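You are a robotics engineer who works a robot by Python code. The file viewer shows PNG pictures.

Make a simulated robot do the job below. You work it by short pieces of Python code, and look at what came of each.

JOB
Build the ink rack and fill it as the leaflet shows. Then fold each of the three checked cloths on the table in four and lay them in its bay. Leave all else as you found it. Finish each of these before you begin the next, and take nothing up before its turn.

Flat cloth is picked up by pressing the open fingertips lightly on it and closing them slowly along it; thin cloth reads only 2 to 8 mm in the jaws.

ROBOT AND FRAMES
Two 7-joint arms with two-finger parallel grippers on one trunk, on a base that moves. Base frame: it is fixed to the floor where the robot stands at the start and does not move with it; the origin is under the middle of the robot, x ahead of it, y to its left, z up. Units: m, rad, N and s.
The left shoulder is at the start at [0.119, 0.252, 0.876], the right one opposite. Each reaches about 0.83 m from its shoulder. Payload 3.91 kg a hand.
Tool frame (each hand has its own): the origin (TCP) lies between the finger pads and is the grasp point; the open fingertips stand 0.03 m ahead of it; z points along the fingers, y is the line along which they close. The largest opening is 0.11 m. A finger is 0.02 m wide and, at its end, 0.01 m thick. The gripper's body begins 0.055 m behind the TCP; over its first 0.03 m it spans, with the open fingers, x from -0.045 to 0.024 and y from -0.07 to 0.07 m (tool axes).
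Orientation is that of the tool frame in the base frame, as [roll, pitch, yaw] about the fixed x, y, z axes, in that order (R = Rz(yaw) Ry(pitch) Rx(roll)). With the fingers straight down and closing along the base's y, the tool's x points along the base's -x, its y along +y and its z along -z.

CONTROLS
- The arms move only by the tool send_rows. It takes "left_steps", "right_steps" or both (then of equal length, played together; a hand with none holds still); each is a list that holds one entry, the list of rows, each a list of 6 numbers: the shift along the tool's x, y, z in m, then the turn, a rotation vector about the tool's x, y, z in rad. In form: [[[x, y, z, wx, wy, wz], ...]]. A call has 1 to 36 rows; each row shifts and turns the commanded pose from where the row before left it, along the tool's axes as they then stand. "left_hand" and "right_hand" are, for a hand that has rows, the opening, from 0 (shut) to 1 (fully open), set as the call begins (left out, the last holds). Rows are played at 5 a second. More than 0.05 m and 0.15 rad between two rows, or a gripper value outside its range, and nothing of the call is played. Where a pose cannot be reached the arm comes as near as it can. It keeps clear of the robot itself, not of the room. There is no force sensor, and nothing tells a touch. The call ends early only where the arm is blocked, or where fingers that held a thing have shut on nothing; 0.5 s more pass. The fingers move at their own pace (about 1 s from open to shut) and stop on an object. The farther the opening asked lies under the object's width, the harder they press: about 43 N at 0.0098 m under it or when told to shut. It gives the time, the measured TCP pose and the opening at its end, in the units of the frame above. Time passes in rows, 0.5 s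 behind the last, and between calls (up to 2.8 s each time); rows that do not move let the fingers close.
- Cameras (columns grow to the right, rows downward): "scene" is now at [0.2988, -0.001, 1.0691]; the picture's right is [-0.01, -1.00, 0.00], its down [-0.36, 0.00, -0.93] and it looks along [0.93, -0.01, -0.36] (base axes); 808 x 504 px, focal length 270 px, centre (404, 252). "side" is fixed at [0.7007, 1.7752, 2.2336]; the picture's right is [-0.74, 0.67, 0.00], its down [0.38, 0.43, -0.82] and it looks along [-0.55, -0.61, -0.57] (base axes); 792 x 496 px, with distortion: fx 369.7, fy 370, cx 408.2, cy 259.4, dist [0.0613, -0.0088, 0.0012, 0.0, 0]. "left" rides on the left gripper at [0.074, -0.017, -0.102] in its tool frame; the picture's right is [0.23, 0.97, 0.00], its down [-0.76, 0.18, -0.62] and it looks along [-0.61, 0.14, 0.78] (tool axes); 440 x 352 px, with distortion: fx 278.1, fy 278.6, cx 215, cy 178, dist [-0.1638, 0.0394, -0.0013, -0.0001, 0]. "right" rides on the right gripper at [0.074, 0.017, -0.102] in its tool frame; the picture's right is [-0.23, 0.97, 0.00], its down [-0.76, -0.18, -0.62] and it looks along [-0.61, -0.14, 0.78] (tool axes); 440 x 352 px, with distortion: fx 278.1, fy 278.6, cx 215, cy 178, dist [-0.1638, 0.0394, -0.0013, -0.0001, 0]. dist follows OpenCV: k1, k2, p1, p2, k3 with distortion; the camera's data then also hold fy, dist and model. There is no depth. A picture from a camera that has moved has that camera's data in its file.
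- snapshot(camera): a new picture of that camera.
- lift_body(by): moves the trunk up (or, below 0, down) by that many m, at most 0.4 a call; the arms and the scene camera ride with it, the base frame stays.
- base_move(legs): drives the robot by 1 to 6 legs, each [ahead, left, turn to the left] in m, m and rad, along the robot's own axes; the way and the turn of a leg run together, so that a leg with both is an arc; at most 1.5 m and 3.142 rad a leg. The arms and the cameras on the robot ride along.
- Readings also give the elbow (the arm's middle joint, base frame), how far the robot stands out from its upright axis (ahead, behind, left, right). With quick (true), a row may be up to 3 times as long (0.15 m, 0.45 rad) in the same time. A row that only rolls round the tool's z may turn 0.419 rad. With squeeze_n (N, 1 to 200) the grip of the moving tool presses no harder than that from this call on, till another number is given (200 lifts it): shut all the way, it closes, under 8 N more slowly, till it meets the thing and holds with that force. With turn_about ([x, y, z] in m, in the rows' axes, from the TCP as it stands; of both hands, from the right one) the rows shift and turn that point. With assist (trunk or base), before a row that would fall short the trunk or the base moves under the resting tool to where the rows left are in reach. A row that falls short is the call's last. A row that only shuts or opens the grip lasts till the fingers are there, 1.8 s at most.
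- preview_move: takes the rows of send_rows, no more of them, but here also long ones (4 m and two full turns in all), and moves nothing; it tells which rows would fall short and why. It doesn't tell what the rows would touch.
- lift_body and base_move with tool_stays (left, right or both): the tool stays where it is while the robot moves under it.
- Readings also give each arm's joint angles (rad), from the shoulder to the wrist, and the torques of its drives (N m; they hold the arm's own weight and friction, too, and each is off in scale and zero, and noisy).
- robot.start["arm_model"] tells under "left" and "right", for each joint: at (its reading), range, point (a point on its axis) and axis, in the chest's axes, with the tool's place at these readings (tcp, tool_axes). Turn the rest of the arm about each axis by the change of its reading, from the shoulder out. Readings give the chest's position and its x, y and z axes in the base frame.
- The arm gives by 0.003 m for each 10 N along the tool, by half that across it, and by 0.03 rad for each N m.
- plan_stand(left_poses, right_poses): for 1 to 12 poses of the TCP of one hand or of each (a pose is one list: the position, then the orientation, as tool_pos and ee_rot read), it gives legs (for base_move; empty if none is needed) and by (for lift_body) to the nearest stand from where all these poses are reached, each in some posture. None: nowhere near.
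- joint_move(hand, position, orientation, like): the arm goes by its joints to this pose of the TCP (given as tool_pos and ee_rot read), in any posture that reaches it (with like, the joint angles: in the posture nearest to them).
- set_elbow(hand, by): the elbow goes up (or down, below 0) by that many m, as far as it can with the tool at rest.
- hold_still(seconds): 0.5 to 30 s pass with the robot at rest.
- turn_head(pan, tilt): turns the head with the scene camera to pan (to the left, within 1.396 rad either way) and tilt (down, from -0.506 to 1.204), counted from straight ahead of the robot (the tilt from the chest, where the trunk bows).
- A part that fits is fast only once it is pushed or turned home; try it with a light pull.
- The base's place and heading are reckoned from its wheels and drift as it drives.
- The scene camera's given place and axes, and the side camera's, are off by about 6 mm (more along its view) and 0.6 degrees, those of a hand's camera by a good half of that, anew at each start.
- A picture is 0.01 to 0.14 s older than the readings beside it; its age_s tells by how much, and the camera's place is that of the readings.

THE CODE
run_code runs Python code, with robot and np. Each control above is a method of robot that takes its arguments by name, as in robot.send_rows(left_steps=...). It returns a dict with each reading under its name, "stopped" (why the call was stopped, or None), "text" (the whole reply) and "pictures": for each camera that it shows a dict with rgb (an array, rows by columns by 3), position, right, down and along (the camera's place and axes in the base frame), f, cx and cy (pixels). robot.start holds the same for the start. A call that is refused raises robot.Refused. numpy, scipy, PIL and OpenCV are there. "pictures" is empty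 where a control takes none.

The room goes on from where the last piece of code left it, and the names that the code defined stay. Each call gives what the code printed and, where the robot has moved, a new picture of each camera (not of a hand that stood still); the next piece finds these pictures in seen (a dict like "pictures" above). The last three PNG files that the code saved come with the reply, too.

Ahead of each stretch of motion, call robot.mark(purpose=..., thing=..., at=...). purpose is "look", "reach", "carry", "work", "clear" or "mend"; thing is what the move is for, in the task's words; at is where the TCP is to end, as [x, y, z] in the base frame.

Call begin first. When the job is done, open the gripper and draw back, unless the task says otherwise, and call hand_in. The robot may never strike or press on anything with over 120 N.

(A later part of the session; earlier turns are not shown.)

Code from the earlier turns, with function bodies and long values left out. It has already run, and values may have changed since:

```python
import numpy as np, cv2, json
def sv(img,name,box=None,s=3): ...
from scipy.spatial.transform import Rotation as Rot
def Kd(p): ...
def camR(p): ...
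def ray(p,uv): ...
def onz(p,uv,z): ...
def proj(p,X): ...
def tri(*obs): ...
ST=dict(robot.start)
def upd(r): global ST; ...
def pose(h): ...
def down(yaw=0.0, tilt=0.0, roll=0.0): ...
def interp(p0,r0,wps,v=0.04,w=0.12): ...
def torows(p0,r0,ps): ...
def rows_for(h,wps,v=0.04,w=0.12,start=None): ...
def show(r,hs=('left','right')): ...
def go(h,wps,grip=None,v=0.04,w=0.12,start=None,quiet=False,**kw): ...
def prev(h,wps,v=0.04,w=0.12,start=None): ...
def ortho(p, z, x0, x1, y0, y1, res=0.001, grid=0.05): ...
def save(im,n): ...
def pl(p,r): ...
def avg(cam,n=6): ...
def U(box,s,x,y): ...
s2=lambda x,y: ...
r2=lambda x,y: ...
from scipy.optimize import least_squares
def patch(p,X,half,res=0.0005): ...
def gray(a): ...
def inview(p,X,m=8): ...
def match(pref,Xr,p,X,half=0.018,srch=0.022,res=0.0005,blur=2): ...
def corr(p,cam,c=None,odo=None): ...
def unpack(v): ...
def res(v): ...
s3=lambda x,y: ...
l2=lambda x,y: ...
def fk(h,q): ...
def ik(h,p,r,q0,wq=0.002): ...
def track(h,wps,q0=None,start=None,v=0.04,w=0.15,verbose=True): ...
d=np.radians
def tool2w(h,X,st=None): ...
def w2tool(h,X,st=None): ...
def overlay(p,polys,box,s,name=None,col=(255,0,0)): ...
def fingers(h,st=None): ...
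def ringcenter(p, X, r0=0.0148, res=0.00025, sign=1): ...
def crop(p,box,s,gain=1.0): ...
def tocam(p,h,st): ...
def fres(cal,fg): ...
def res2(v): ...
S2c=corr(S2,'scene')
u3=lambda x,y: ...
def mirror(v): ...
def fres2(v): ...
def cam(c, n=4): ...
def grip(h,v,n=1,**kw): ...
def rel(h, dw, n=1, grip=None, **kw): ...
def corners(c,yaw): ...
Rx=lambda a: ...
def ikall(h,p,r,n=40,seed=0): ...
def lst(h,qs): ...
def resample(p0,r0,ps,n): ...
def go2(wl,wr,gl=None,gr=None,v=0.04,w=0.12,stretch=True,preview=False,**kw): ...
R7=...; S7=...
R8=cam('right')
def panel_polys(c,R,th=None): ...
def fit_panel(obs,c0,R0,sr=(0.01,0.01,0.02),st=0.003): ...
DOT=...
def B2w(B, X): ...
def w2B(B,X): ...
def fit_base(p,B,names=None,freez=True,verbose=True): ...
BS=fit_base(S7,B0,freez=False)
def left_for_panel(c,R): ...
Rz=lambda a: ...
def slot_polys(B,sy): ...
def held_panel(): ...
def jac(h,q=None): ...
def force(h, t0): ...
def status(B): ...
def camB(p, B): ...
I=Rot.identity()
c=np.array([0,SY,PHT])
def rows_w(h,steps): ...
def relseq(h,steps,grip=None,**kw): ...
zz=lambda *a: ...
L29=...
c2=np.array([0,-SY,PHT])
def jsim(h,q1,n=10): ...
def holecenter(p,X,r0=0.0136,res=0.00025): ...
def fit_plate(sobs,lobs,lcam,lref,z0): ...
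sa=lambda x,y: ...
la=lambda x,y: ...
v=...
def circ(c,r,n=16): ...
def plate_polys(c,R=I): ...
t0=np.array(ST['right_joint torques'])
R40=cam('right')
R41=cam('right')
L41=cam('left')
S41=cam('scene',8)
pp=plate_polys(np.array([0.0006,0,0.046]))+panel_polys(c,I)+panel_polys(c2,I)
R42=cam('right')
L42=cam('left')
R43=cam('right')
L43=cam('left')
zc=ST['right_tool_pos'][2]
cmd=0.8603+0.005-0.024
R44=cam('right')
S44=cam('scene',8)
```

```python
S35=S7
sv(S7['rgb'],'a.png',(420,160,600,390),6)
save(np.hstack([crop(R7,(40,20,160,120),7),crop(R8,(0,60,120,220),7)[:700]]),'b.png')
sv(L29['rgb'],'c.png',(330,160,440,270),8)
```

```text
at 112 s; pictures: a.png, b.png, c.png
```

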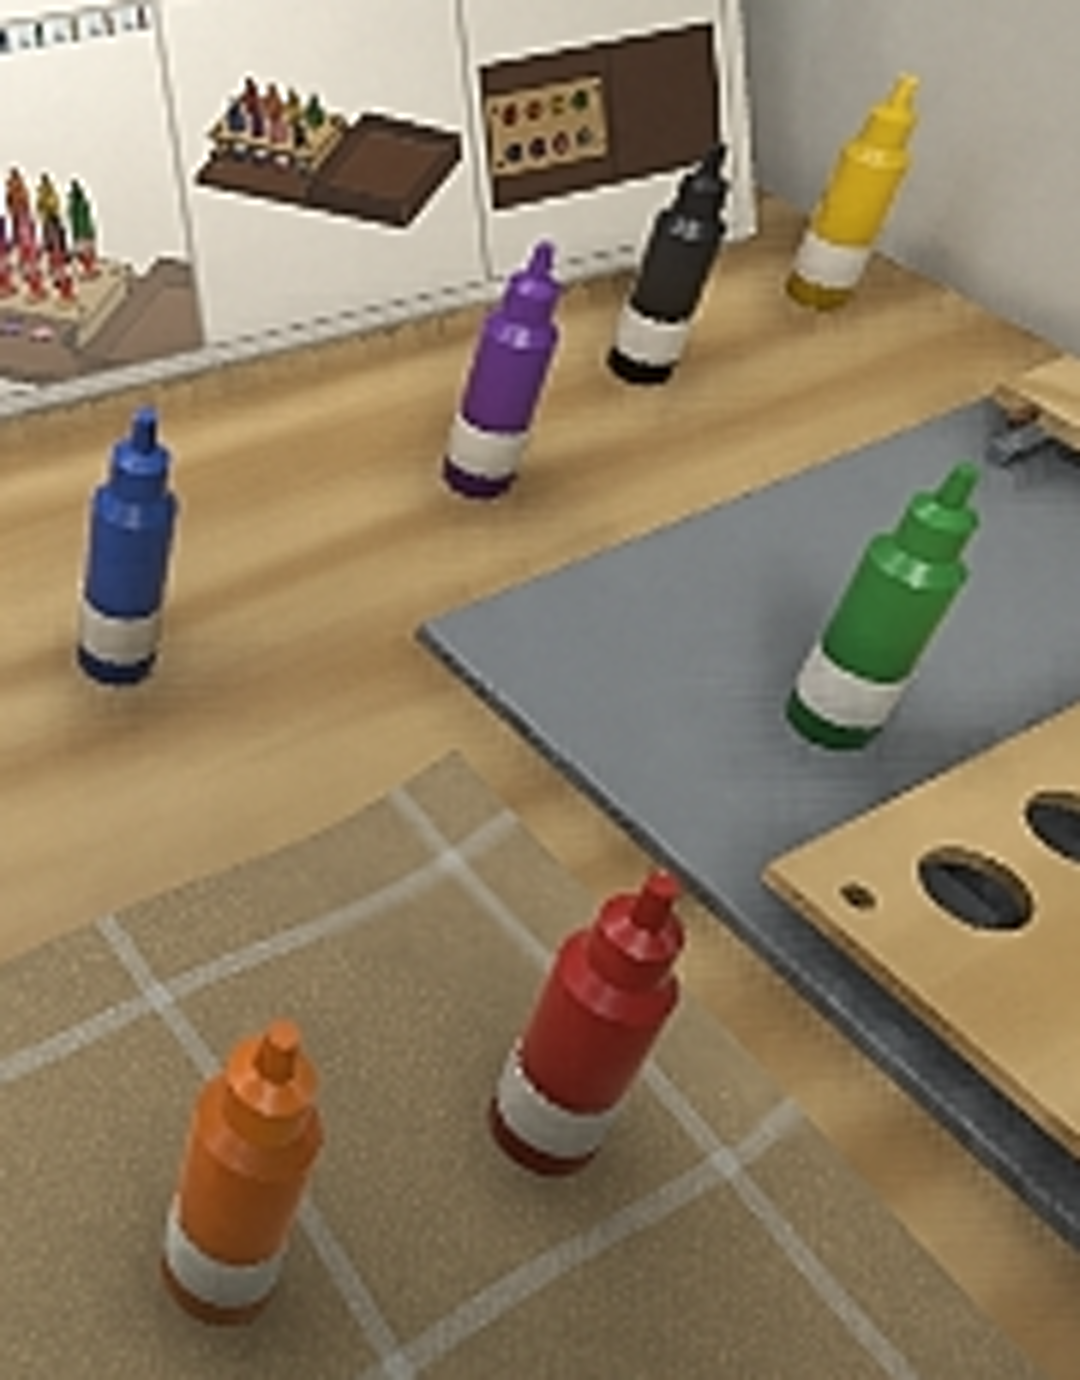

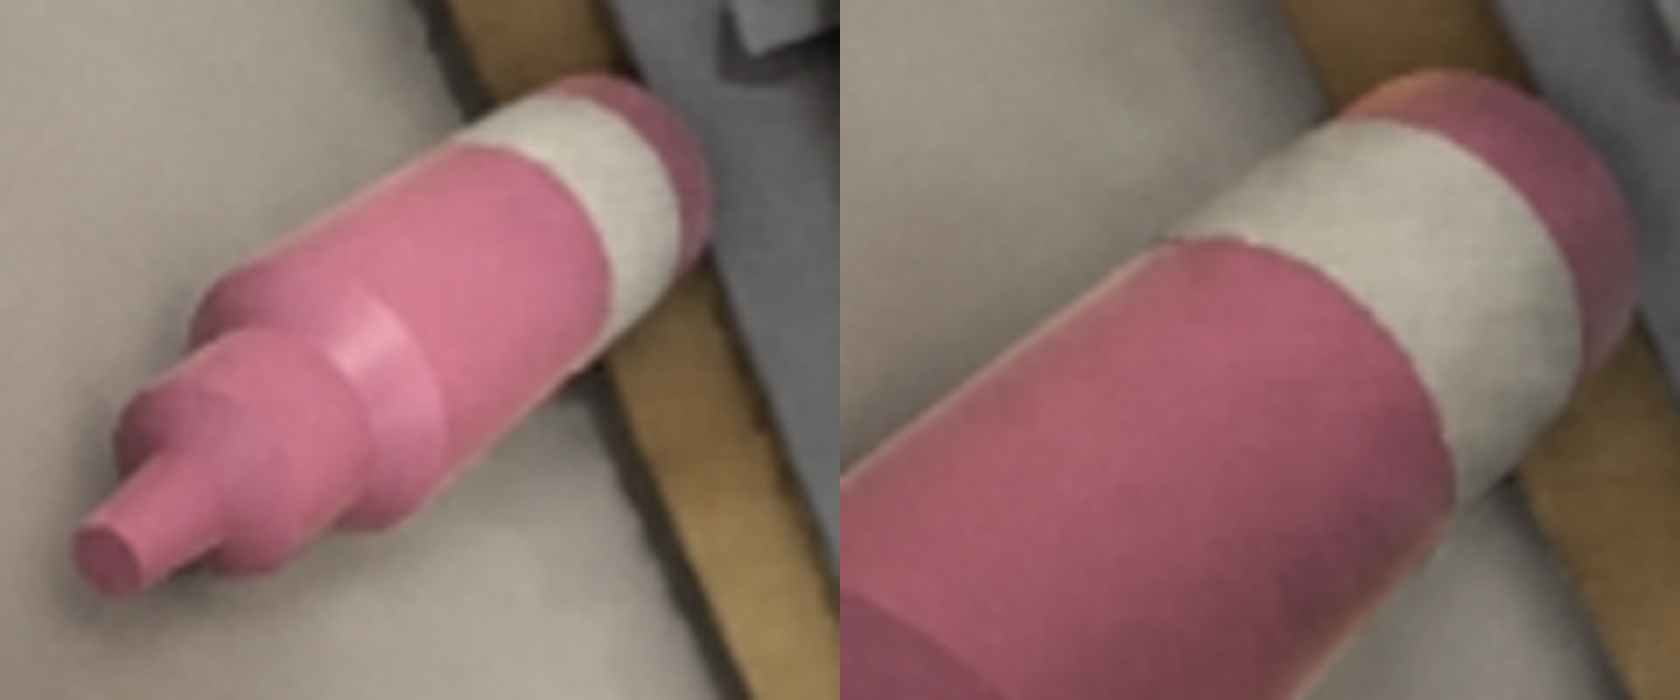

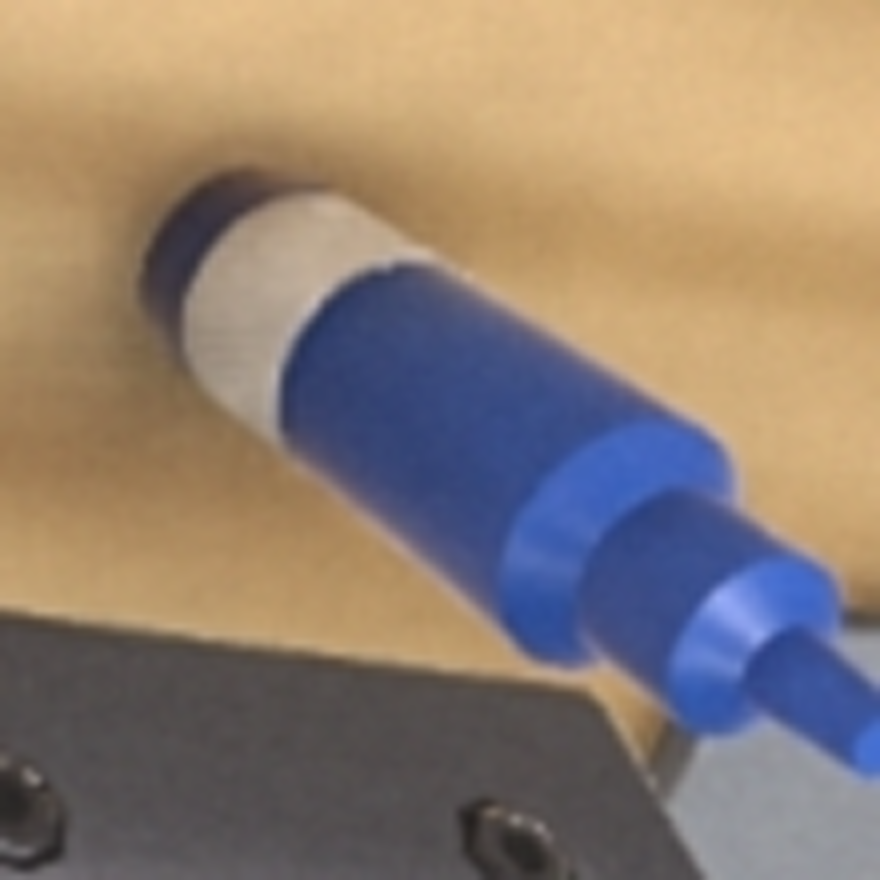

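```python
def ringres(p,uv,b,ax,h,r):
    o,v=ray(p,uv);c=b+ax*h;t=((c-o)@ax)/(v@ax);X=o+t*v;return (np.linalg.norm(X-c)-r)*abs(v@ax)**0.5
def silres(p,uv,b,ax,r):
    o,v=ray(p,uv);n=np.cross(v,ax);n/=np.linalg.norm(n);return abs(n@(b-o))-r
def ptres(p,uv,X):
    o,v=ray(p,uv);e=(X-o)-v*(v@(X-o));return e
lc=lambda x,y:U((330,160),8,x,y);s7=lambda x,y:U((420,160),6,x,y)
rings={'bot':[(140,275),(175,203),(245,166)],'l0':[(183,325),(225,232),(300,190)],'l1':[(279,400),(320,305),(400,262)],'sh':[(502,575),(545,475),(660,418),(735,485),(565,665)],'c0':[(580,590),(620,520),(690,490)],'c1':[(668,670),(710,590),(790,556),(840,610),(725,736)],'n0':[(746,675),(800,628)]}
ZT=0.779
def f(v):
    b=np.array([v[0],v[1],ZT+0.002]);ax=np.array([0,0,1.]);R_=v[2];out=[]
    hr={'bot':(0,R_),'l0':(v[3],R_),'l1':(v[4],R_),'sh':(v[5],R_),'c0':(v[6],v[7]),'c1':(v[8],v[7]),'n0':(v[9],v[10])}
    for k,pts_ in rings.items(): out+=[ringres(L29,lc(*u),b,ax,*hr[k]) for u in pts_]
    out+=[silres(L29,lc(*u),b,ax,R_) for u in[(520,305),(400,535)]]
    out+=list(ptres(L29,lc(876,745),b+ax*v[11]))
    return np.array(out)/0.0002
s_=least_squares(f,[0.785,-0.47,0.012,0.008,0.027,0.068,0.072,0.008,0.085,0.088,0.003,0.1],x_scale=0.002);print(s_.x,s_.cost)
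BR,_,_,HS,HC0,RC,HC1,HN0,RN0,HT=s_.x[2:];HL0,HL1=s_.x[3:5]
def bottle_polys(b,ax=(0,0,1.)):
    ax=np.array(ax,float);ax/=np.linalg.norm(ax);R=Rot.align_vectors([ax],[[0,0,1.]])[0]
    return [R.apply(np.array(circ([0,0,h],r,20)))+b for h,r in[(0,BR),(HL0,BR),(HL1,BR),(HS,BR),(HC1,RC),(HT,.0025)]]
tips={'blue':(146,413),'purple':(546,243),'black':(717,148),'yellow':(907,77),'green':(965,468),'red':(661,881),'orange':(283,1030)}
bots={'blue':[(118,686),(78,660),(158,660)],'purple':[(478,498),(443,470),(516,480)],'black':[(640,384),(609,357),(675,370)],'yellow':[(815,308),(787,283),(852,295)],'green':[(835,750),(787,715),(878,735)],'red':[(545,1175),(490,1120),(595,1155)],'orange':[(220,1324),(163,1270),(275,1298)]}
BOT={}
for k in tips:
    z0={'green':0.784,'red':0.780,'orange':0.780}.get(k,ZT)
    def g(v):
        b=np.array([v[0],v[1],v[2]]);ax=np.array([0,0,1.])
        return np.r_[np.r_[ptres(S7,s7(*tips[k]),b+ax*HT),[ringres(S7,s7(*u),b,ax,0,BR) for u in bots[k]]]/0.0005,(v[2]-z0)/0.001]
    s2_=least_squares(g,[*onz(S7,s7(*tips[k]),z0+HT)[:2],z0],x_scale=0.002);BOT[k]=s2_.x;print(k,s2_.x,s2_.cost)
rb=lambda x,y:U((40,20),7,x,y);rc=lambda x,y:U((0,60),7,x-840,y)
def g(v):
    b=v[:3];ax=np.array([v[3],v[4],1.]);ax/=np.linalg.norm(ax)
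    out=list(ptres(R7,rb(107,560),b+ax*HT))+[ringres(R7,rb(*u),b,ax,0,BR) for u in[(590,73),(680,120),(712,200)]]+[ringres(R7,rb(*u),b,ax,HL1,BR) for u in[(480,145),(570,190),(612,290)]]+[ringres(R7,rb(*u),b,ax,HS,BR) for u in[(190,330),(290,265),(443,430),(380,530)]]
    out+=[ringres(R8,rc(*u),b,ax,0,BR) for u in[(1450,70),(1580,140),(1640,270)]]+[ringres(R8,rc(*u),b,ax,HL1,BR) for u in[(1220,236),(1370,310),(1452,480)]]+[silres(R8,rc(*u),b,ax,BR) for u in[(845,470),(1290,690)]]
    out+=list(0.3*ptres(S7,U((680,130),7,515,715),b+ax*HT))
    return np.array(out)/0.0004
s3_=least_squares(g,[0.558,-0.915,0.78,0,-0.15],x_scale=0.003);print('pink',s3_.x,s3_.cost,np.degrees(np.arctan(s3_.x[3:])))
BOT['pink']=s3_.x[:3];AXP=np.r_[s3_.x[3:],1.];AXP/=np.linalg.norm(AXP);print(BOT['pink']+AXP*HT,BOT['pink']+AXP*HS)
overlay(S7,sum([bottle_polys(BOT[k],AXP if k=='pink' else (0,0,1)) for k in BOT],[]),(420,160,780,390),4,'a.png')
overlay(R7,bottle_polys(BOT['pink'],AXP),(40,20,160,120),7,'b.png')
```

```text
[ 0.7893 -0.4755  0.0123  0.0096  0.029   0.0653  0.0711  0.0085  0.0827
  0.0856  0.0033  0.0968] 19.16828807798646
blue [ 0.789  -0.4791  0.7792] 1.7984621419482134
purple [ 0.8146 -0.6475  0.7792] 3.095743229764695
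black [ 0.8444 -0.7549  0.7779] 7.297047462722303
yellow [ 0.8542 -0.8634  0.7791] 7.716558568705999
green [ 0.6699 -0.6598  0.7843] 3.2873795276600735
red [ 0.6036 -0.4888  0.78  ] 1.9608583955321939
orange [ 0.6074 -0.3975  0.7802] 3.1157287282331696
pink [ 0.5565 -0.921   0.7848  0.0114 -0.1607] 6.610636020767133 [ 0.6505 -9.1283]
[ 0.5576 -0.9364  0.8804] [ 0.5573 -0.9314  0.8494]
at 112 s; pictures: a.png, b.png
```

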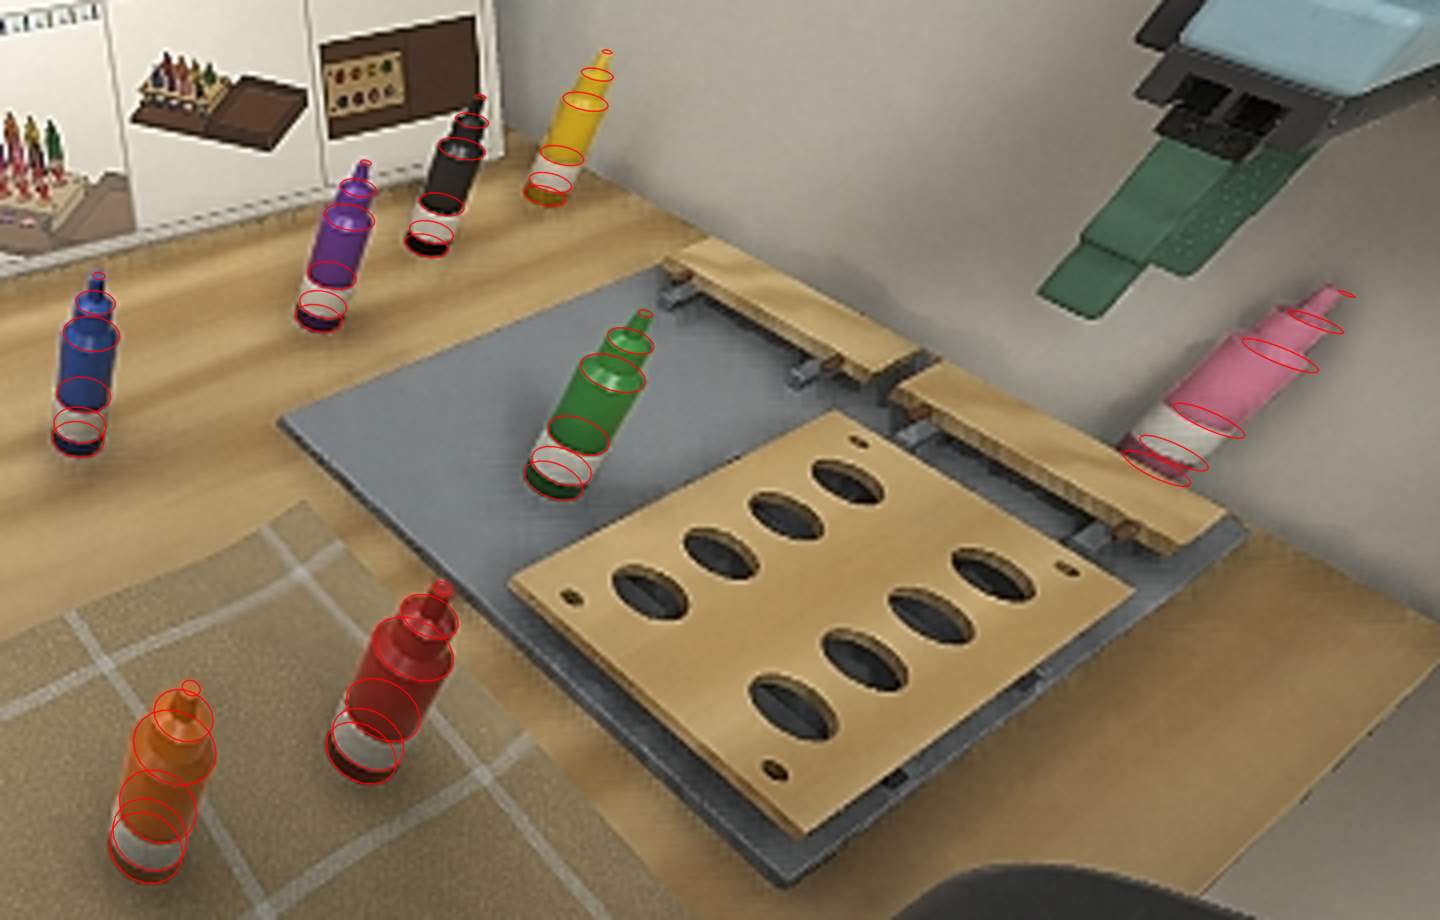

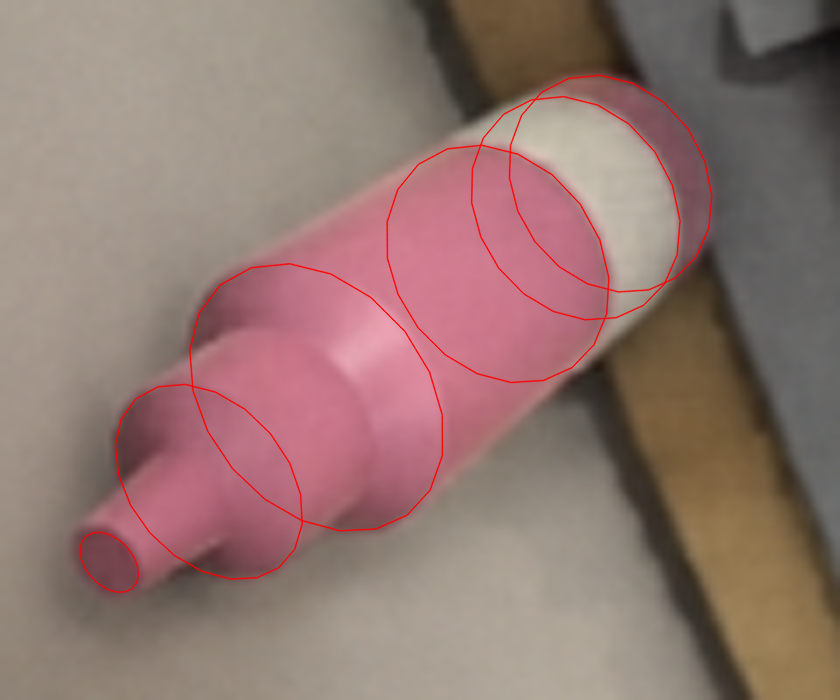

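```python
from scipy.optimize import minimize
from scipy.ndimage import map_coordinates
BR=0.0121
def outline(p,b,ax):
    ax=np.array(ax,float)/np.linalg.norm(ax);o=np.array(p['position']);w=o-b;hc=w@ax;wr=w-hc*ax;D=np.linalg.norm(wr);e1=wr/D;e2=np.cross(ax,e1)
    P_,T_=[],[]
    def sil(r,h0,h1,n):
        a=np.arccos(min(r/D,1))
        for s in(-1,1):
            for h in np.linspace(h0,h1,n): P_.append(b+ax*h+r*(np.cos(a)*e1+s*np.sin(a)*e2));T_.append(ax)
    def arc(r,h,a0,a1,n):
        for a in np.linspace(a0,a1,n): P_.append(b+ax*h+r*(np.cos(a)*e1+np.sin(a)*e2));T_.append(-np.sin(a)*e1+np.cos(a)*e2)
    sil(BR,0.004,HS-0.002,12);sil(RC,HC0+0.003,HC1,4);sil(0.0028,HN0+0.004,HT,3)
    arc(BR,0,-1.2,1.2,9);arc(BR,HL0,-1.2,1.2,9);arc(BR,HL1,-1.2,1.2,9);arc(BR,HS,1.6,2.2,3);arc(BR,HS,-2.2,-1.6,3);arc(RC,HC1,1.6,2.5,3);arc(RC,HC1,-2.5,-1.6,3)
    P_=np.array(P_);uv=proj(p,P_);t=proj(p,P_+1e-4*np.array(T_))-uv;t/=np.linalg.norm(t,axis=1)[:,None]
    return uv,np.c_[-t[:,1],t[:,0]]
def gradfield(p,sig):
    im=cv2.GaussianBlur(np.sqrt(p['rgb'].astype('f4')),(0,0),sig)
    return cv2.Sobel(im,-1,1,0,ksize=1)/2*sig,cv2.Sobel(im,-1,0,1,ksize=1)/2*sig
def escore(G,uv,n,cap=0.8):
    g=np.stack([map_coordinates(G[0][...,k],[uv[:,1],uv[:,0]],order=1)*n[:,0]+map_coordinates(G[1][...,k],[uv[:,1],uv[:,0]],order=1)*n[:,1] for k in range(3)],1)
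    return np.mean(np.tanh(np.linalg.norm(g,axis=1)/cap))
def fit_bottle(p,b0,ax=(0,0,1.),basis=None,rng=0.008,sz=0.0015,verbose=True):
    basis=np.eye(3) if basis is None else np.array(basis);b0=np.array(b0,float)
    G=gradfield(p,1.5);best=max(((escore(G,*outline(p,b0+a*basis[0]+c_*basis[1],ax)),a,c_) for a in np.arange(-rng,rng+1e-6,0.001) for c_ in np.arange(-rng,rng+1e-6,0.001)))
    G=gradfield(p,0.9)
    fo=lambda x:-escore(G,*outline(p,b0+(x*0.001)@basis,ax))+0.01*(x[2]*0.001/sz)**2
    x0=np.array([best[1]*1000,best[2]*1000,0]);s=minimize(fo,x0,method='Nelder-Mead',options=dict(xatol=0.02,fatol=1e-5,initial_simplex=np.vstack([x0,x0+0.6*np.eye(3)])))
    if verbose: print('bottle fit shift mm',s.x.round(2),'score %.2f'%-s.fun)
    return b0+(s.x*0.001)@basis,-s.fun
fit_bottle(L29,BOT['blue']);fit_bottle(R7,BOT['pink'],AXP);
for k in('blue','red','orange','green','purple','black','yellow'): print(k,end=' ');fit_bottle(S7,BOT[k])
# rack holes in the right arm's reckoning
BRK=np.array([0.8313,-0.2395,0.7925,d(-0.4)])
def fit_holes(p,B,names=None,verbose=True,freez=True):
    obs=[]
    for k in names or DOT:
        X=B2w(B,[*DOT[k],0.046])
        if not inview(p,X,2): continue
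        c_,r_=holecenter(p,X)
        if c_ is not None and abs(r_-0.0137)<0.0006: obs.append((k,proj(p,c_)[0]))
    if not obs: print('no holes');return B
    def f(v): return np.r_[np.concatenate([proj(p,B2w(v,[*DOT[k],0.046]))[0]-uv for k,uv in obs])/0.2,(v[2]-B[2])/(0.001 if freez else 1e-5),(v[3]-B[3])/0.005]
    s=least_squares(f,np.array(B,float),loss='soft_l1',x_scale=0.003)
    if verbose: print('rack',s.x[:3],'yaw %.2f'%np.degrees(s.x[3]),[o[0] for o in obs],(f(s.x)[:-2]*0.2).round(1))
    return s.x
BRK=fit_holes(R44,BRK)
HG=0.060;TILT=d(15)
def tcp_for(b,R,ax=np.array([0,0,1.])): return np.array(b)+HG*np.array(ax)-R.apply([0,0,0.02])
PY={'black':-25,'yellow':-35,'purple':-10,'blue':45,'green':30,'red':90,'orange':90}
RPL=down(d(90),TILT)
for k in PY:
    Rk=down(d(PY[k]),TILT);g_=tcp_for(BOT[k],Rk);h_=tcp_for(B2w(BRK,[*DOT[k],0]),RPL)
    w_=[(g_+[0,0,0.075],Rk),(g_,Rk),(g_+[0,0,0.115],Rk),(h_+[0,-0.08,0.09],RPL),(h_+[0,0,0.06],RPL),(h_,RPL)]
    print(k,end=' ');prev('right',w_,v=0.048,w=0.145)
```

```text
bottle fit shift mm [-0.27  2.52  0.32] score 0.90
bottle fit shift mm [-0.2   0.55  0.95] score 0.71
blue bottle fit shift mm [-1.1   0.97 -0.05] score 0.94
red bottle fit shift mm [ 0.16 -0.06 -0.16] score 0.93
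orange bottle fit shift mm [-0.35  1.39  0.06] score 0.80
green bottle fit shift mm [-0.83  2.09  0.07] score 0.95
purple bottle fit shift mm [-0.96  1.92 -0.07] score 0.95
black bottle fit shift mm [-0.2  -0.62 -0.18] score 0.96
yellow bottle fit shift mm [-1.05  1.44 -0.15] score 0.91
rack [ 0.8323 -0.2407  0.7934] yaw -0.32 ['black', 'pink', 'purple', 'blue', 'green', 'yellow', 'orange', 'red'] [-0.1 -0.1 -0.1 -0.  -0.1 -0.1 -0.1  0.2  0.1 -0.1  0.2 -0.1  0.1  0.
  0.2  0.2]
black Traceback (most recent call last):
  File "code66", line 56, in <module>
    print(k,end=' ');prev('right',w_,v=0.048,w=0.145)
                     ~~~~^^^^^^^^^^^^^^^^^^^^^^^^^^^^
  File "code3", line 50, in prev
    r=robot.preview_move(**{h+'_steps':[rows]})
Refused: the rows must be a list of 1 to 36 entries
at 112 s; pictures: none, as the robot has not moved
```

```python
def prevL(h,wps):
    p0,r0=pose(h);ps=[];r=r0
    for w in wps: r=w[1] if w[1] is not None else r;ps.append((np.array(w[0],float),r))
    r=robot.preview_move(**{h+'_steps':[torows(p0,r0,ps)]});print(r['text']);return r
for k in BOT:
    if k!='pink': BOT[k]=fit_bottle(S7,BOT[k],verbose=False)[0]
for k in PY:
    Rk=down(d(PY[k]),TILT);g_=tcp_for(BOT[k],Rk);h_=tcp_for(B2w(BRK,[*DOT[k],0]),RPL)
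    w_=[(g_+[0,0,0.075],Rk),(g_,Rk),(g_+[0,0,0.115],Rk),(h_+[0,-0.08,0.09],RPL),(h_+[0,0,0.06],RPL),(h_,RPL)]
    print(k,g_,end=' ');prevL('right',w_)
    track('right',w_[:3],v=0.1,w=0.4)
for uv in [(398,233),(541,200)]: print('leaflet foot',onz(S7,uv,0.781))
print('leaflet top',tri((S7,(537,75)),(S2c,(405.5,170))),tri((S7,(369,86)),(S2c,(251,192))))
```

```text
black [ 0.8395 -0.7533  0.8571] every row is in reach
[ 0.84  -0.753  0.932] err 0.0000 q [ 2.5   1.13 -1.58  1.3   1.47 -1.63  0.6 ] margin 0.37 el [ 0.5  -0.76  1.03]
[ 0.84  -0.753  0.857] err 0.0000 q [ 2.38  1.17 -1.62  1.38  1.46 -1.47  0.65] margin 0.54 el [ 0.49 -0.77  1.01]
[ 0.84  -0.753  0.972] err 0.0000 q [ 2.57  1.08 -1.56  1.24  1.48 -1.71  0.57] margin 0.29 el [ 0.51 -0.75  1.05]
yellow [ 0.8489 -0.859   0.8583] every row is in reach
[ 0.849 -0.859  0.933] err 0.0000 q [ 2.5   1.04 -1.6   0.84  1.43 -1.6   0.4 ] margin 0.41 el [ 0.52 -0.74  1.04]
[ 0.849 -0.859  0.858] err 0.0000 q [ 2.36  1.1  -1.62  0.95  1.46 -1.45  0.46] margin 0.56 el [ 0.51 -0.76  1.01]
[ 0.849 -0.859  0.973] err 0.0000 q [ 2.58  0.97 -1.6   0.73  1.41 -1.66  0.34] margin 0.35 el [ 0.53 -0.73  1.06]
purple [ 0.8085 -0.6447  0.8585] every row is in reach
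[ 0.809 -0.645  0.933] err 0.0000 q [ 2.5   1.15 -1.54  1.67  1.55 -1.65  0.69] margin 0.36 el [ 0.49 -0.76  1.03]
[ 0.809 -0.645  0.858] err 0.0000 q [ 2.38  1.19 -1.6   1.74  1.48 -1.48  0.72] margin 0.52 el [ 0.48 -0.77  1.01]
[ 0.809 -0.645  0.973] err 0.0000 q [ 2.57  1.11 -1.52  1.6   1.58 -1.73  0.67] margin 0.28 el [ 0.5  -0.76  1.04]
blue [ 0.7842 -0.4818  0.8584] every row is in reach
[ 0.784 -0.482  0.933] err 0.0000 q [ 2.43  0.97 -1.45  1.83  1.75 -1.57  0.11] margin 0.44 el [ 0.54 -0.73  1.03]
[ 0.784 -0.482  0.858] err 0.0000 q [ 2.31  1.01 -1.51  1.9   1.64 -1.43  0.12] margin 0.58 el [ 0.54 -0.74  1.  ]
[ 0.784 -0.482  0.973] err 0.0000 q [ 2.5   0.94 -1.42  1.77  1.8  -1.65  0.1 ] margin 0.36 el [ 0.55 -0.72  1.05]
green [ 0.6646 -0.6603  0.8637] every row is in reach
[ 0.665 -0.66   0.939] err 0.0000 q [ 2.51  1.56 -1.41  2.05  1.79 -1.71  0.02] margin 0.30 el [ 0.37 -0.8   1.  ]
[ 0.665 -0.66   0.864] err 0.0000 q [ 2.4   1.63 -1.54  2.13  1.68 -1.5  -0.01] margin 0.38 el [ 0.35 -0.81  0.98]
[ 0.665 -0.66   0.979] err 0.0000 q [ 2.58  1.5  -1.37  1.99  1.84 -1.81  0.04] margin 0.19 el [ 0.38 -0.8   1.01]
red [ 0.6037 -0.494   0.8591] every row is in reach
[ 0.604 -0.494  0.934] err 0.0000 q [ 2.43  1.31 -1.3   2.33  2.08 -1.64 -0.46] margin 0.19 el [ 0.44 -0.79  1.01]
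[ 0.604 -0.494  0.859] err 0.0000 q [ 2.28  1.38 -1.41  2.41  1.88 -1.49 -0.51] margin 0.10 el [ 0.43 -0.79  0.99]
[ 0.604 -0.494  0.974] err 0.0000 q [ 2.51  1.27 -1.26  2.26  2.17 -1.72 -0.43] margin 0.26 el [ 0.46 -0.78  1.03]
orange [ 0.607  -0.4013  0.8596] every row is in reach
[ 0.607 -0.401  0.935] err 0.0000 q [ 2.43  1.01 -1.29  2.34  2.03 -1.55 -0.16] margin 0.17 el [ 0.53 -0.74  1.03]
[ 0.607 -0.401  0.86 ] err 0.0000 q [ 2.28  1.05 -1.4   2.43  1.81 -1.44 -0.17] margin 0.08 el [ 0.53 -0.75  1.  ]
[ 0.607 -0.401  0.975] err 0.0000 q [ 2.5   0.97 -1.25  2.27  2.12 -1.62 -0.15] margin 0.24 el [ 0.53 -0.73  1.05]
leaflet foot [ 0.9254 -0.4541  0.781 ]
leaflet foot [ 0.8989 -0.8586  0.781 ]
leaflet top (array([ 1.0541, -0.8868,  1.0418]), [0.001978800401425558, 0.001978800401425451]) (array([ 1.0731, -0.4598,  1.042 ]), [0.00030346318858676954, 0.00030346318858715004])
at 112 s; pictures: scene, side
```

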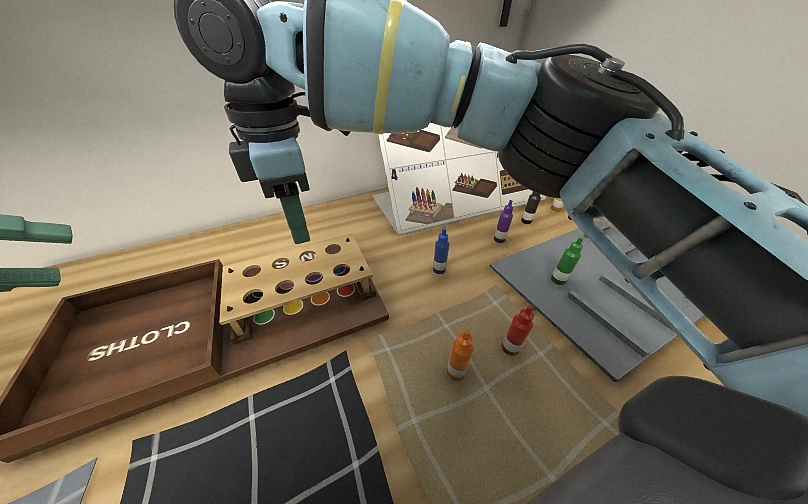

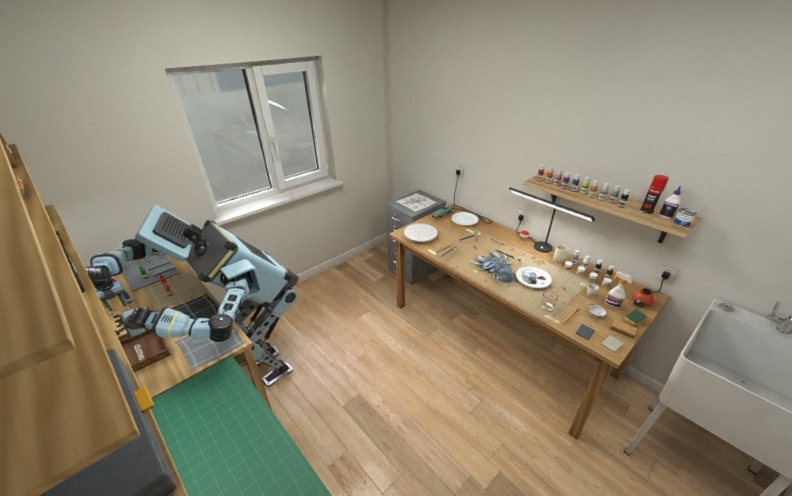

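```python
PY['yellow']=-60
OPEN=0.042/0.11
def to_pregrasp(k,via=(),Rk=None,ax=np.array([0,0,1.])):
    Rk=Rk or down(d(PY[k]),TILT);g_=tcp_for(BOT[k],Rk,ax)
    w_=list(via)+[(g_+[0,0,0.075],Rk)]
    rr=prevL('right',w_+[(g_,Rk)])
    if 'every row' not in rr['text']: return None
    robot.mark(purpose='reach',thing=k+' ink bottle',at=list(g_))
    go('right',w_,grip=OPEN,v=0.046,w=0.14)
    p=cam('right');b,sc=fit_bottle(p,BOT[k],ax)
    uv=proj(p,b+0.05*ax)[0].astype(int);x0=int(np.clip(uv[0]-90,0,260));y0=int(np.clip(uv[1]-90,0,172))
    overlay(p,bottle_polys(b,ax),(x0,y0,x0+180,y0+180),5,'a.png')
    return b,sc,Rk
pg=to_pregrasp('black')
```

```text
every row is in reach
stopped: None t 115.2
right [0.8399, -0.7537, 0.9311] [3.138, 0.262, 2.702] w 0.0434 q [2.512, 1.124, -1.597, 1.302, 1.482, -1.625, 0.602] el [0.4989, -0.7591, 1.0311]
bottle fit shift mm [-5.12 -1.34 -0.09] score 0.85
at 115 s; pictures: scene, right, side, a.png
```

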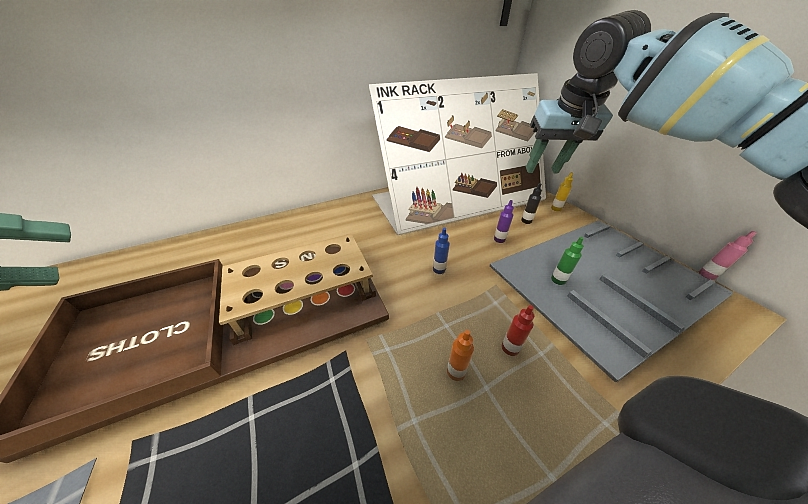

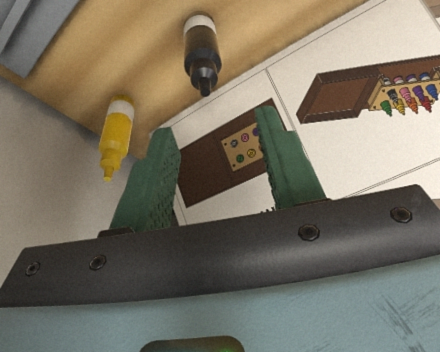

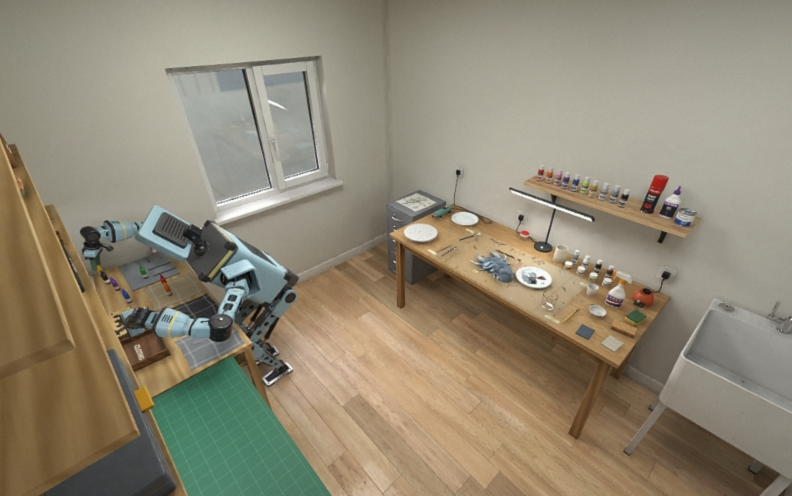

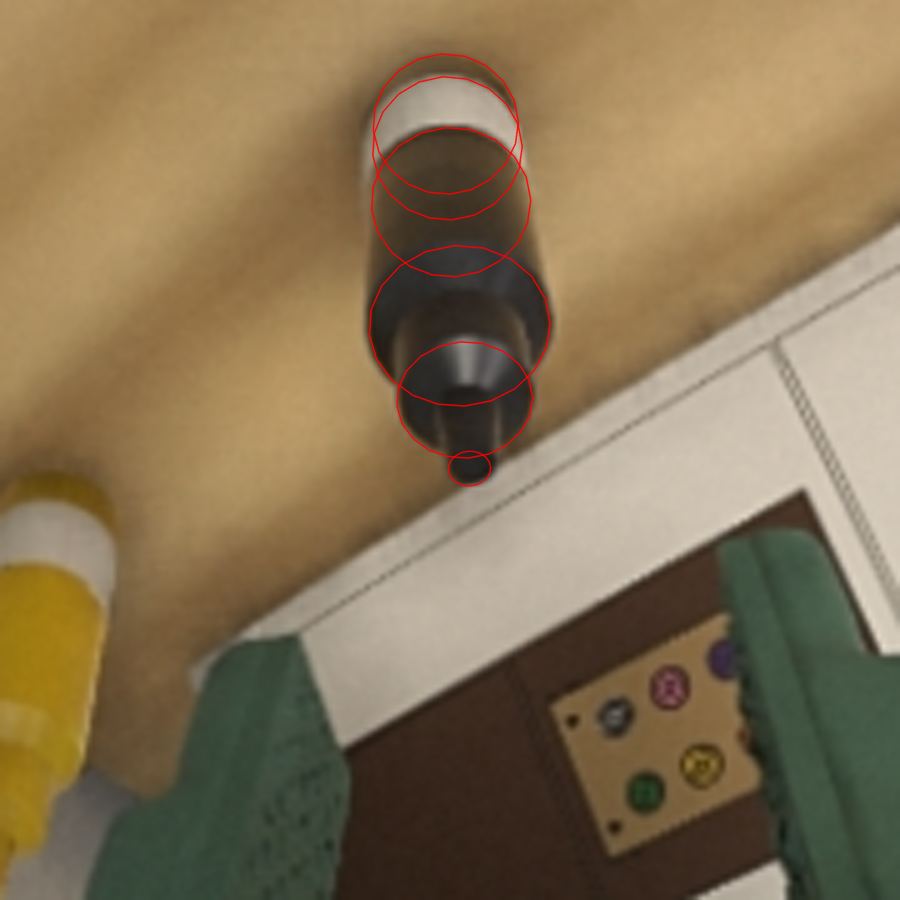

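```python
INH={}
def pick(k,pg,ax=np.array([0,0,1.]),sq=20):
    b,sc,Rk=pg;g_=tcp_for(b,Rk,ax)
    go('right',[(g_+[0,0,0.035],Rk,0.022),(g_,Rk,0.018)],quiet=True)
    grip('right',0,squeeze_n=sq)
    INH['b']=w2tool('right',b);INH['ax']=pose('right')[1].inv().apply(ax)
    return 0.019<ST['right_grip_width']<0.027
def inhand(p,name='a.png'):
    ax=INH['ax'];e1=np.cross([0,1.,0],ax);e1/=np.linalg.norm(e1)
    T=p['T'];b0=INH['b'].copy()
    G=gradfield(T,1.0)
    def mk(x):
        a=ax+e1*x[3]*0.01+np.array([0,1.,0])*x[4]*0.01;a/=np.linalg.norm(a)
        return b0+ax*HG+(e1*x[0]+np.array([0,1.,0])*x[1]+ax*x[2])*0.001-a*HG,a
    fo=lambda x:-escore(G,*outline(T,*mk(x)))+0.004*(x[2]**2+x[1]**2+0.5*x[3]**2+x[4]**2)
    s=min((minimize(fo,x0,method='Nelder-Mead',options=dict(xatol=0.02,fatol=1e-5,maxfev=800,initial_simplex=np.vstack([x0,x0+0.6*np.eye(5)]))) for x0 in [np.array([a,0,0,0,0.]) for a in(-1.5,0,1.5)]),key=lambda s:s.fun)
    b,a=mk(s.x);print('in hand: shift mm',s.x[:3].round(2),'tilt deg',np.degrees(s.x[3:]*0.01).round(2),'score %.2f'%-s.fun,'bottom in tool',b)
    return b,a
def carry(k,via,Rp=None,hover=0.007):
    Rp=Rp or RPL;hole=B2w(BRK,[*DOT[k],0]);h_=hole-Rp.apply(INH['b'])
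    w_=list(via)+[(h_+[0,-0.05,0.085],Rp),(h_+[0,-0.004,0.046+hover+0.012],Rp,0.025),(h_+[0,0,0.046+hover],Rp,0.013)]
    rr=prevL('right',w_+[(h_,Rp)])
    if 'every row' not in rr['text']: return None
    robot.mark(purpose='carry',thing=k+' ink bottle',at=list(h_))
    go('right',w_,v=0.044,w=0.13)
    return check(k)
def check(k):
    p=cam('right');b,a=inhand(p);B=fit_holes(p,BRK,[n for n in DOT if n not in DONE and n!=k])
    bw=tool2w('right',b);aw=pose('right')[1].apply(a);e=w2B(B,bw)-[*DOT[k],0.046]
    print('bottom vs hole mm',(e*1000).round(1),'axis deg',np.degrees(aw[:2]).round(1))
    overlay(p,bottle_polys(bw,aw)+[B2w(B,x) for x in plate_polys(np.array([0,0,0.046]))],(110,0,330,240),5,'a.png')
    return B,bw,aw,e
DONE=[]
if pick('black',pg):
    p_,R_=pose('right')
    ck=carry('black',[(p_+[0,0,0.03],R_,0.02),(p_+[-0.01,0,0.12],R_),([0.82,-0.45,0.98],down(d(60),TILT))])
    S=cam('scene');sv(S['rgb'],'b.png',(180,150,400,350),5)
```

```text
stopped: None t 118.0
right [0.8339, -0.7537, 0.8568] [3.141, 0.263, 2.705] w 0.0238 q [2.365, 1.194, -1.606, 1.407, 1.449, -1.477, 0.654] el [0.4852, -0.77, 1.004]
every row is in reach
stopped: None t 123.8
right [0.8598, -0.183, 0.9269] [3.14, 0.264, -1.567] w 0.0238 q [2.396, 0.058, -1.468, 0.99, 1.819, -1.552, -0.607] el [0.6621, -0.4609, 1.048]
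in hand: shift mm [-0.2   0.35 -0.06] tilt deg [-0.01  0.27] score 0.88 bottom in tool [ 0.015  -0.0006  0.078 ]
rack [ 0.8329 -0.2409  0.7922] yaw -0.27 ['pink', 'green'] [-0. -0.  0.  0.]
bottom vs hole mm [-1.2 -0.7  9.5] axis deg [-0.2 -0.1]
at 124 s; pictures: scene, right, side, a.png, b.png
```

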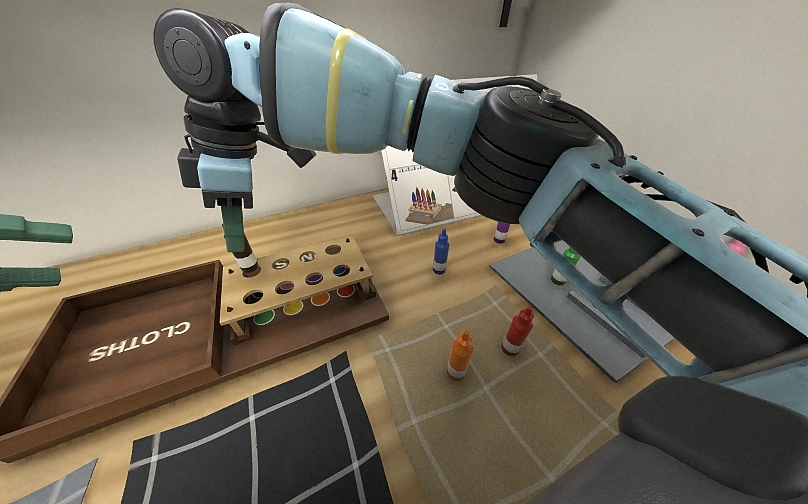

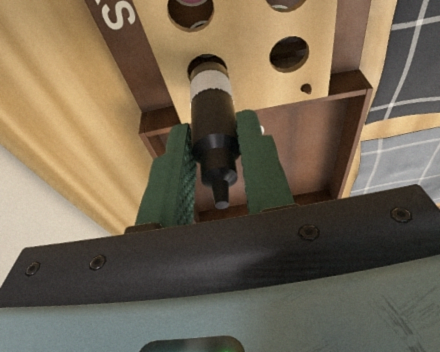

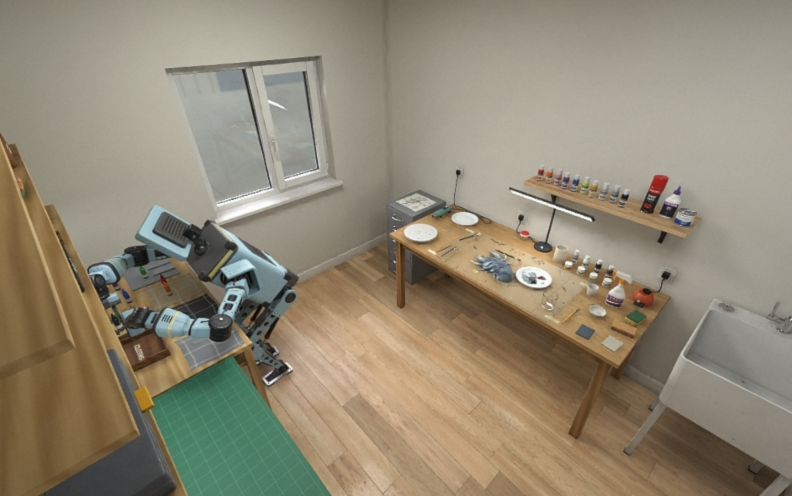

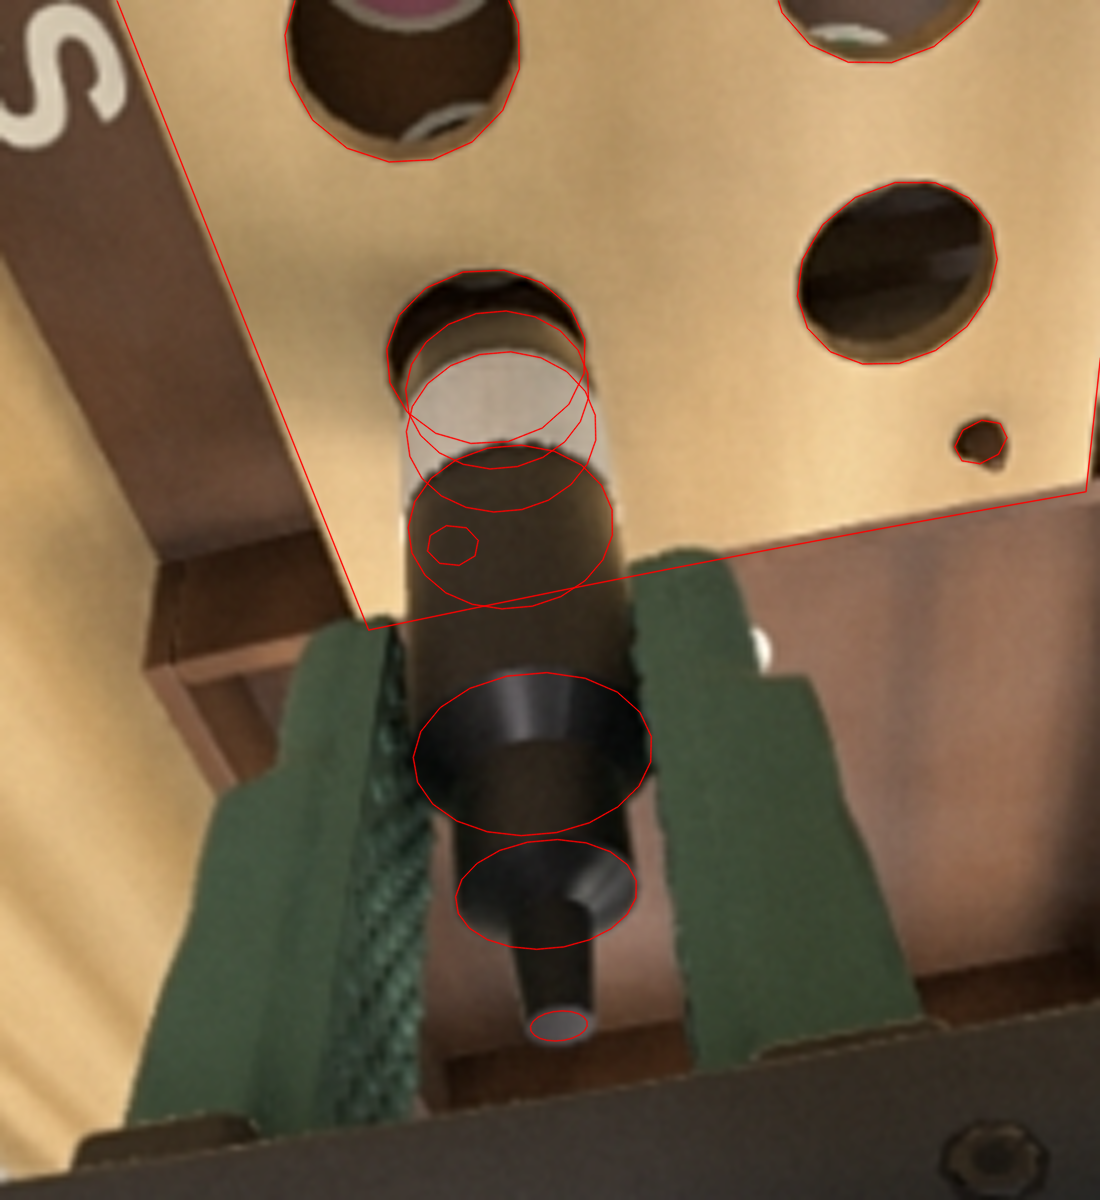

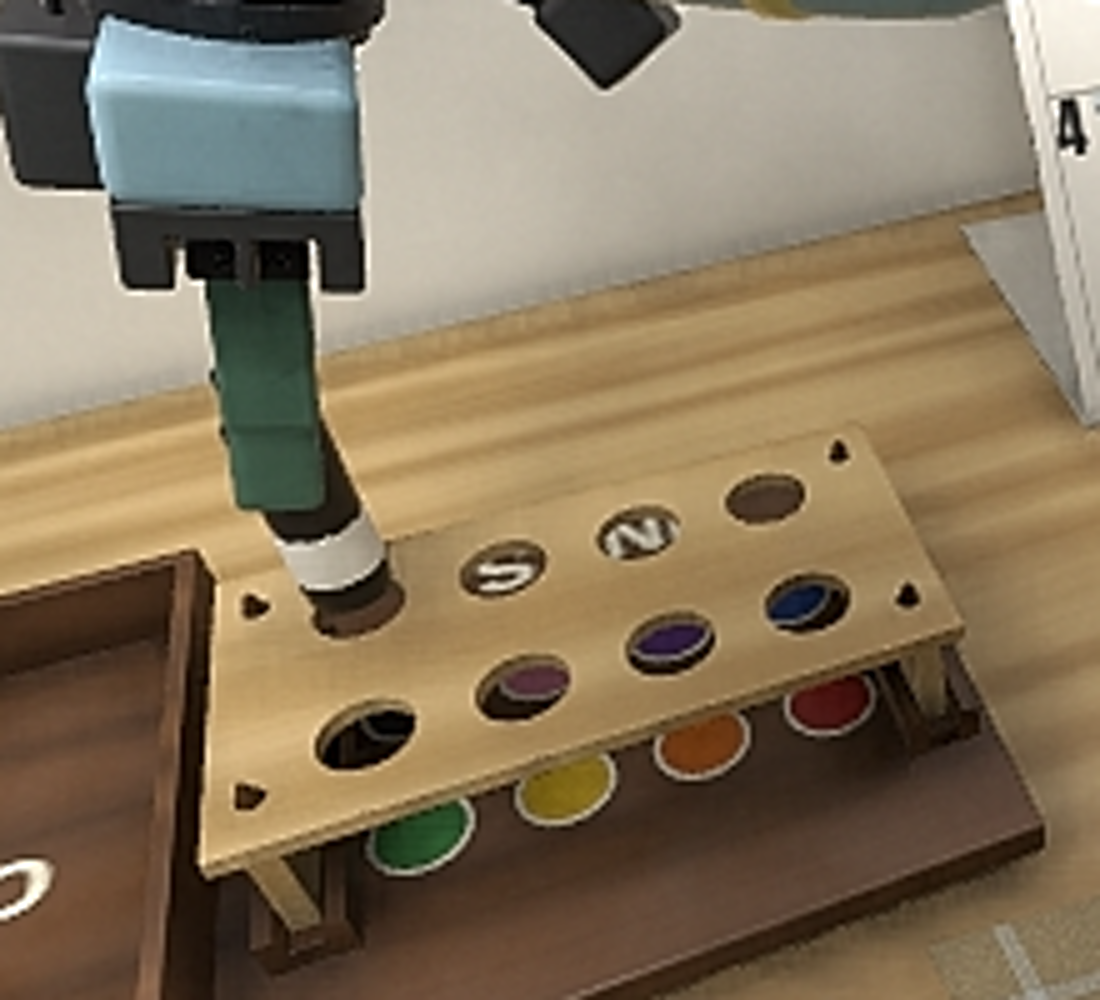

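```python
BR=0.0125
B,bw,aw,e=check('black')
def scene_check(k,e):
    S=cam('scene',6);Sb=camB(S,BS);b0=np.array([*DOT[k],0.046])+e
    o=np.array(Sb['position']);u=b0-o;u[2]=0;u/=np.linalg.norm(u);n=np.array([-u[1],u[0],0])
    G=gradfield(Sb,0.8);best=max((escore(G,*outline(Sb,b0+a*n+c_*u,(0,0,1.))),a,c_) for a in np.arange(-0.003,0.0031,0.0002) for c_ in np.arange(-0.003,0.0031,0.0005))
    print('scene: across view %.1f mm (dir %s), along %.1f mm, score %.2f'%(best[1]*1000,n[:2].round(2),best[2]*1000,best[0]))
    uv=proj(Sb,b0)[0].astype(int)
    overlay(Sb,bottle_polys(b0)+plate_polys(np.array([0.0006,0,0.046])),(uv[0]-30,uv[1]-40,uv[0]+30,uv[1]+20),14,'b.png')
scene_check('black',e)
```

```text
in hand: shift mm [ 0.36  0.13 -0.35] tilt deg [0.06 0.51] score 0.88 bottom in tool [ 0.0146 -0.0011  0.0784]
rack [ 0.8329 -0.2409  0.7922] yaw -0.26 ['pink', 'green'] [-0.  -0.   0.   0.1]
bottom vs hole mm [-0.8 -0.2  9.2] axis deg [-0.5 -0. ]
scene: across view -0.6 mm (dir [-0.23  0.97]), along 2.0 mm, score 0.81
at 124 s; pictures: a.png, b.png
```

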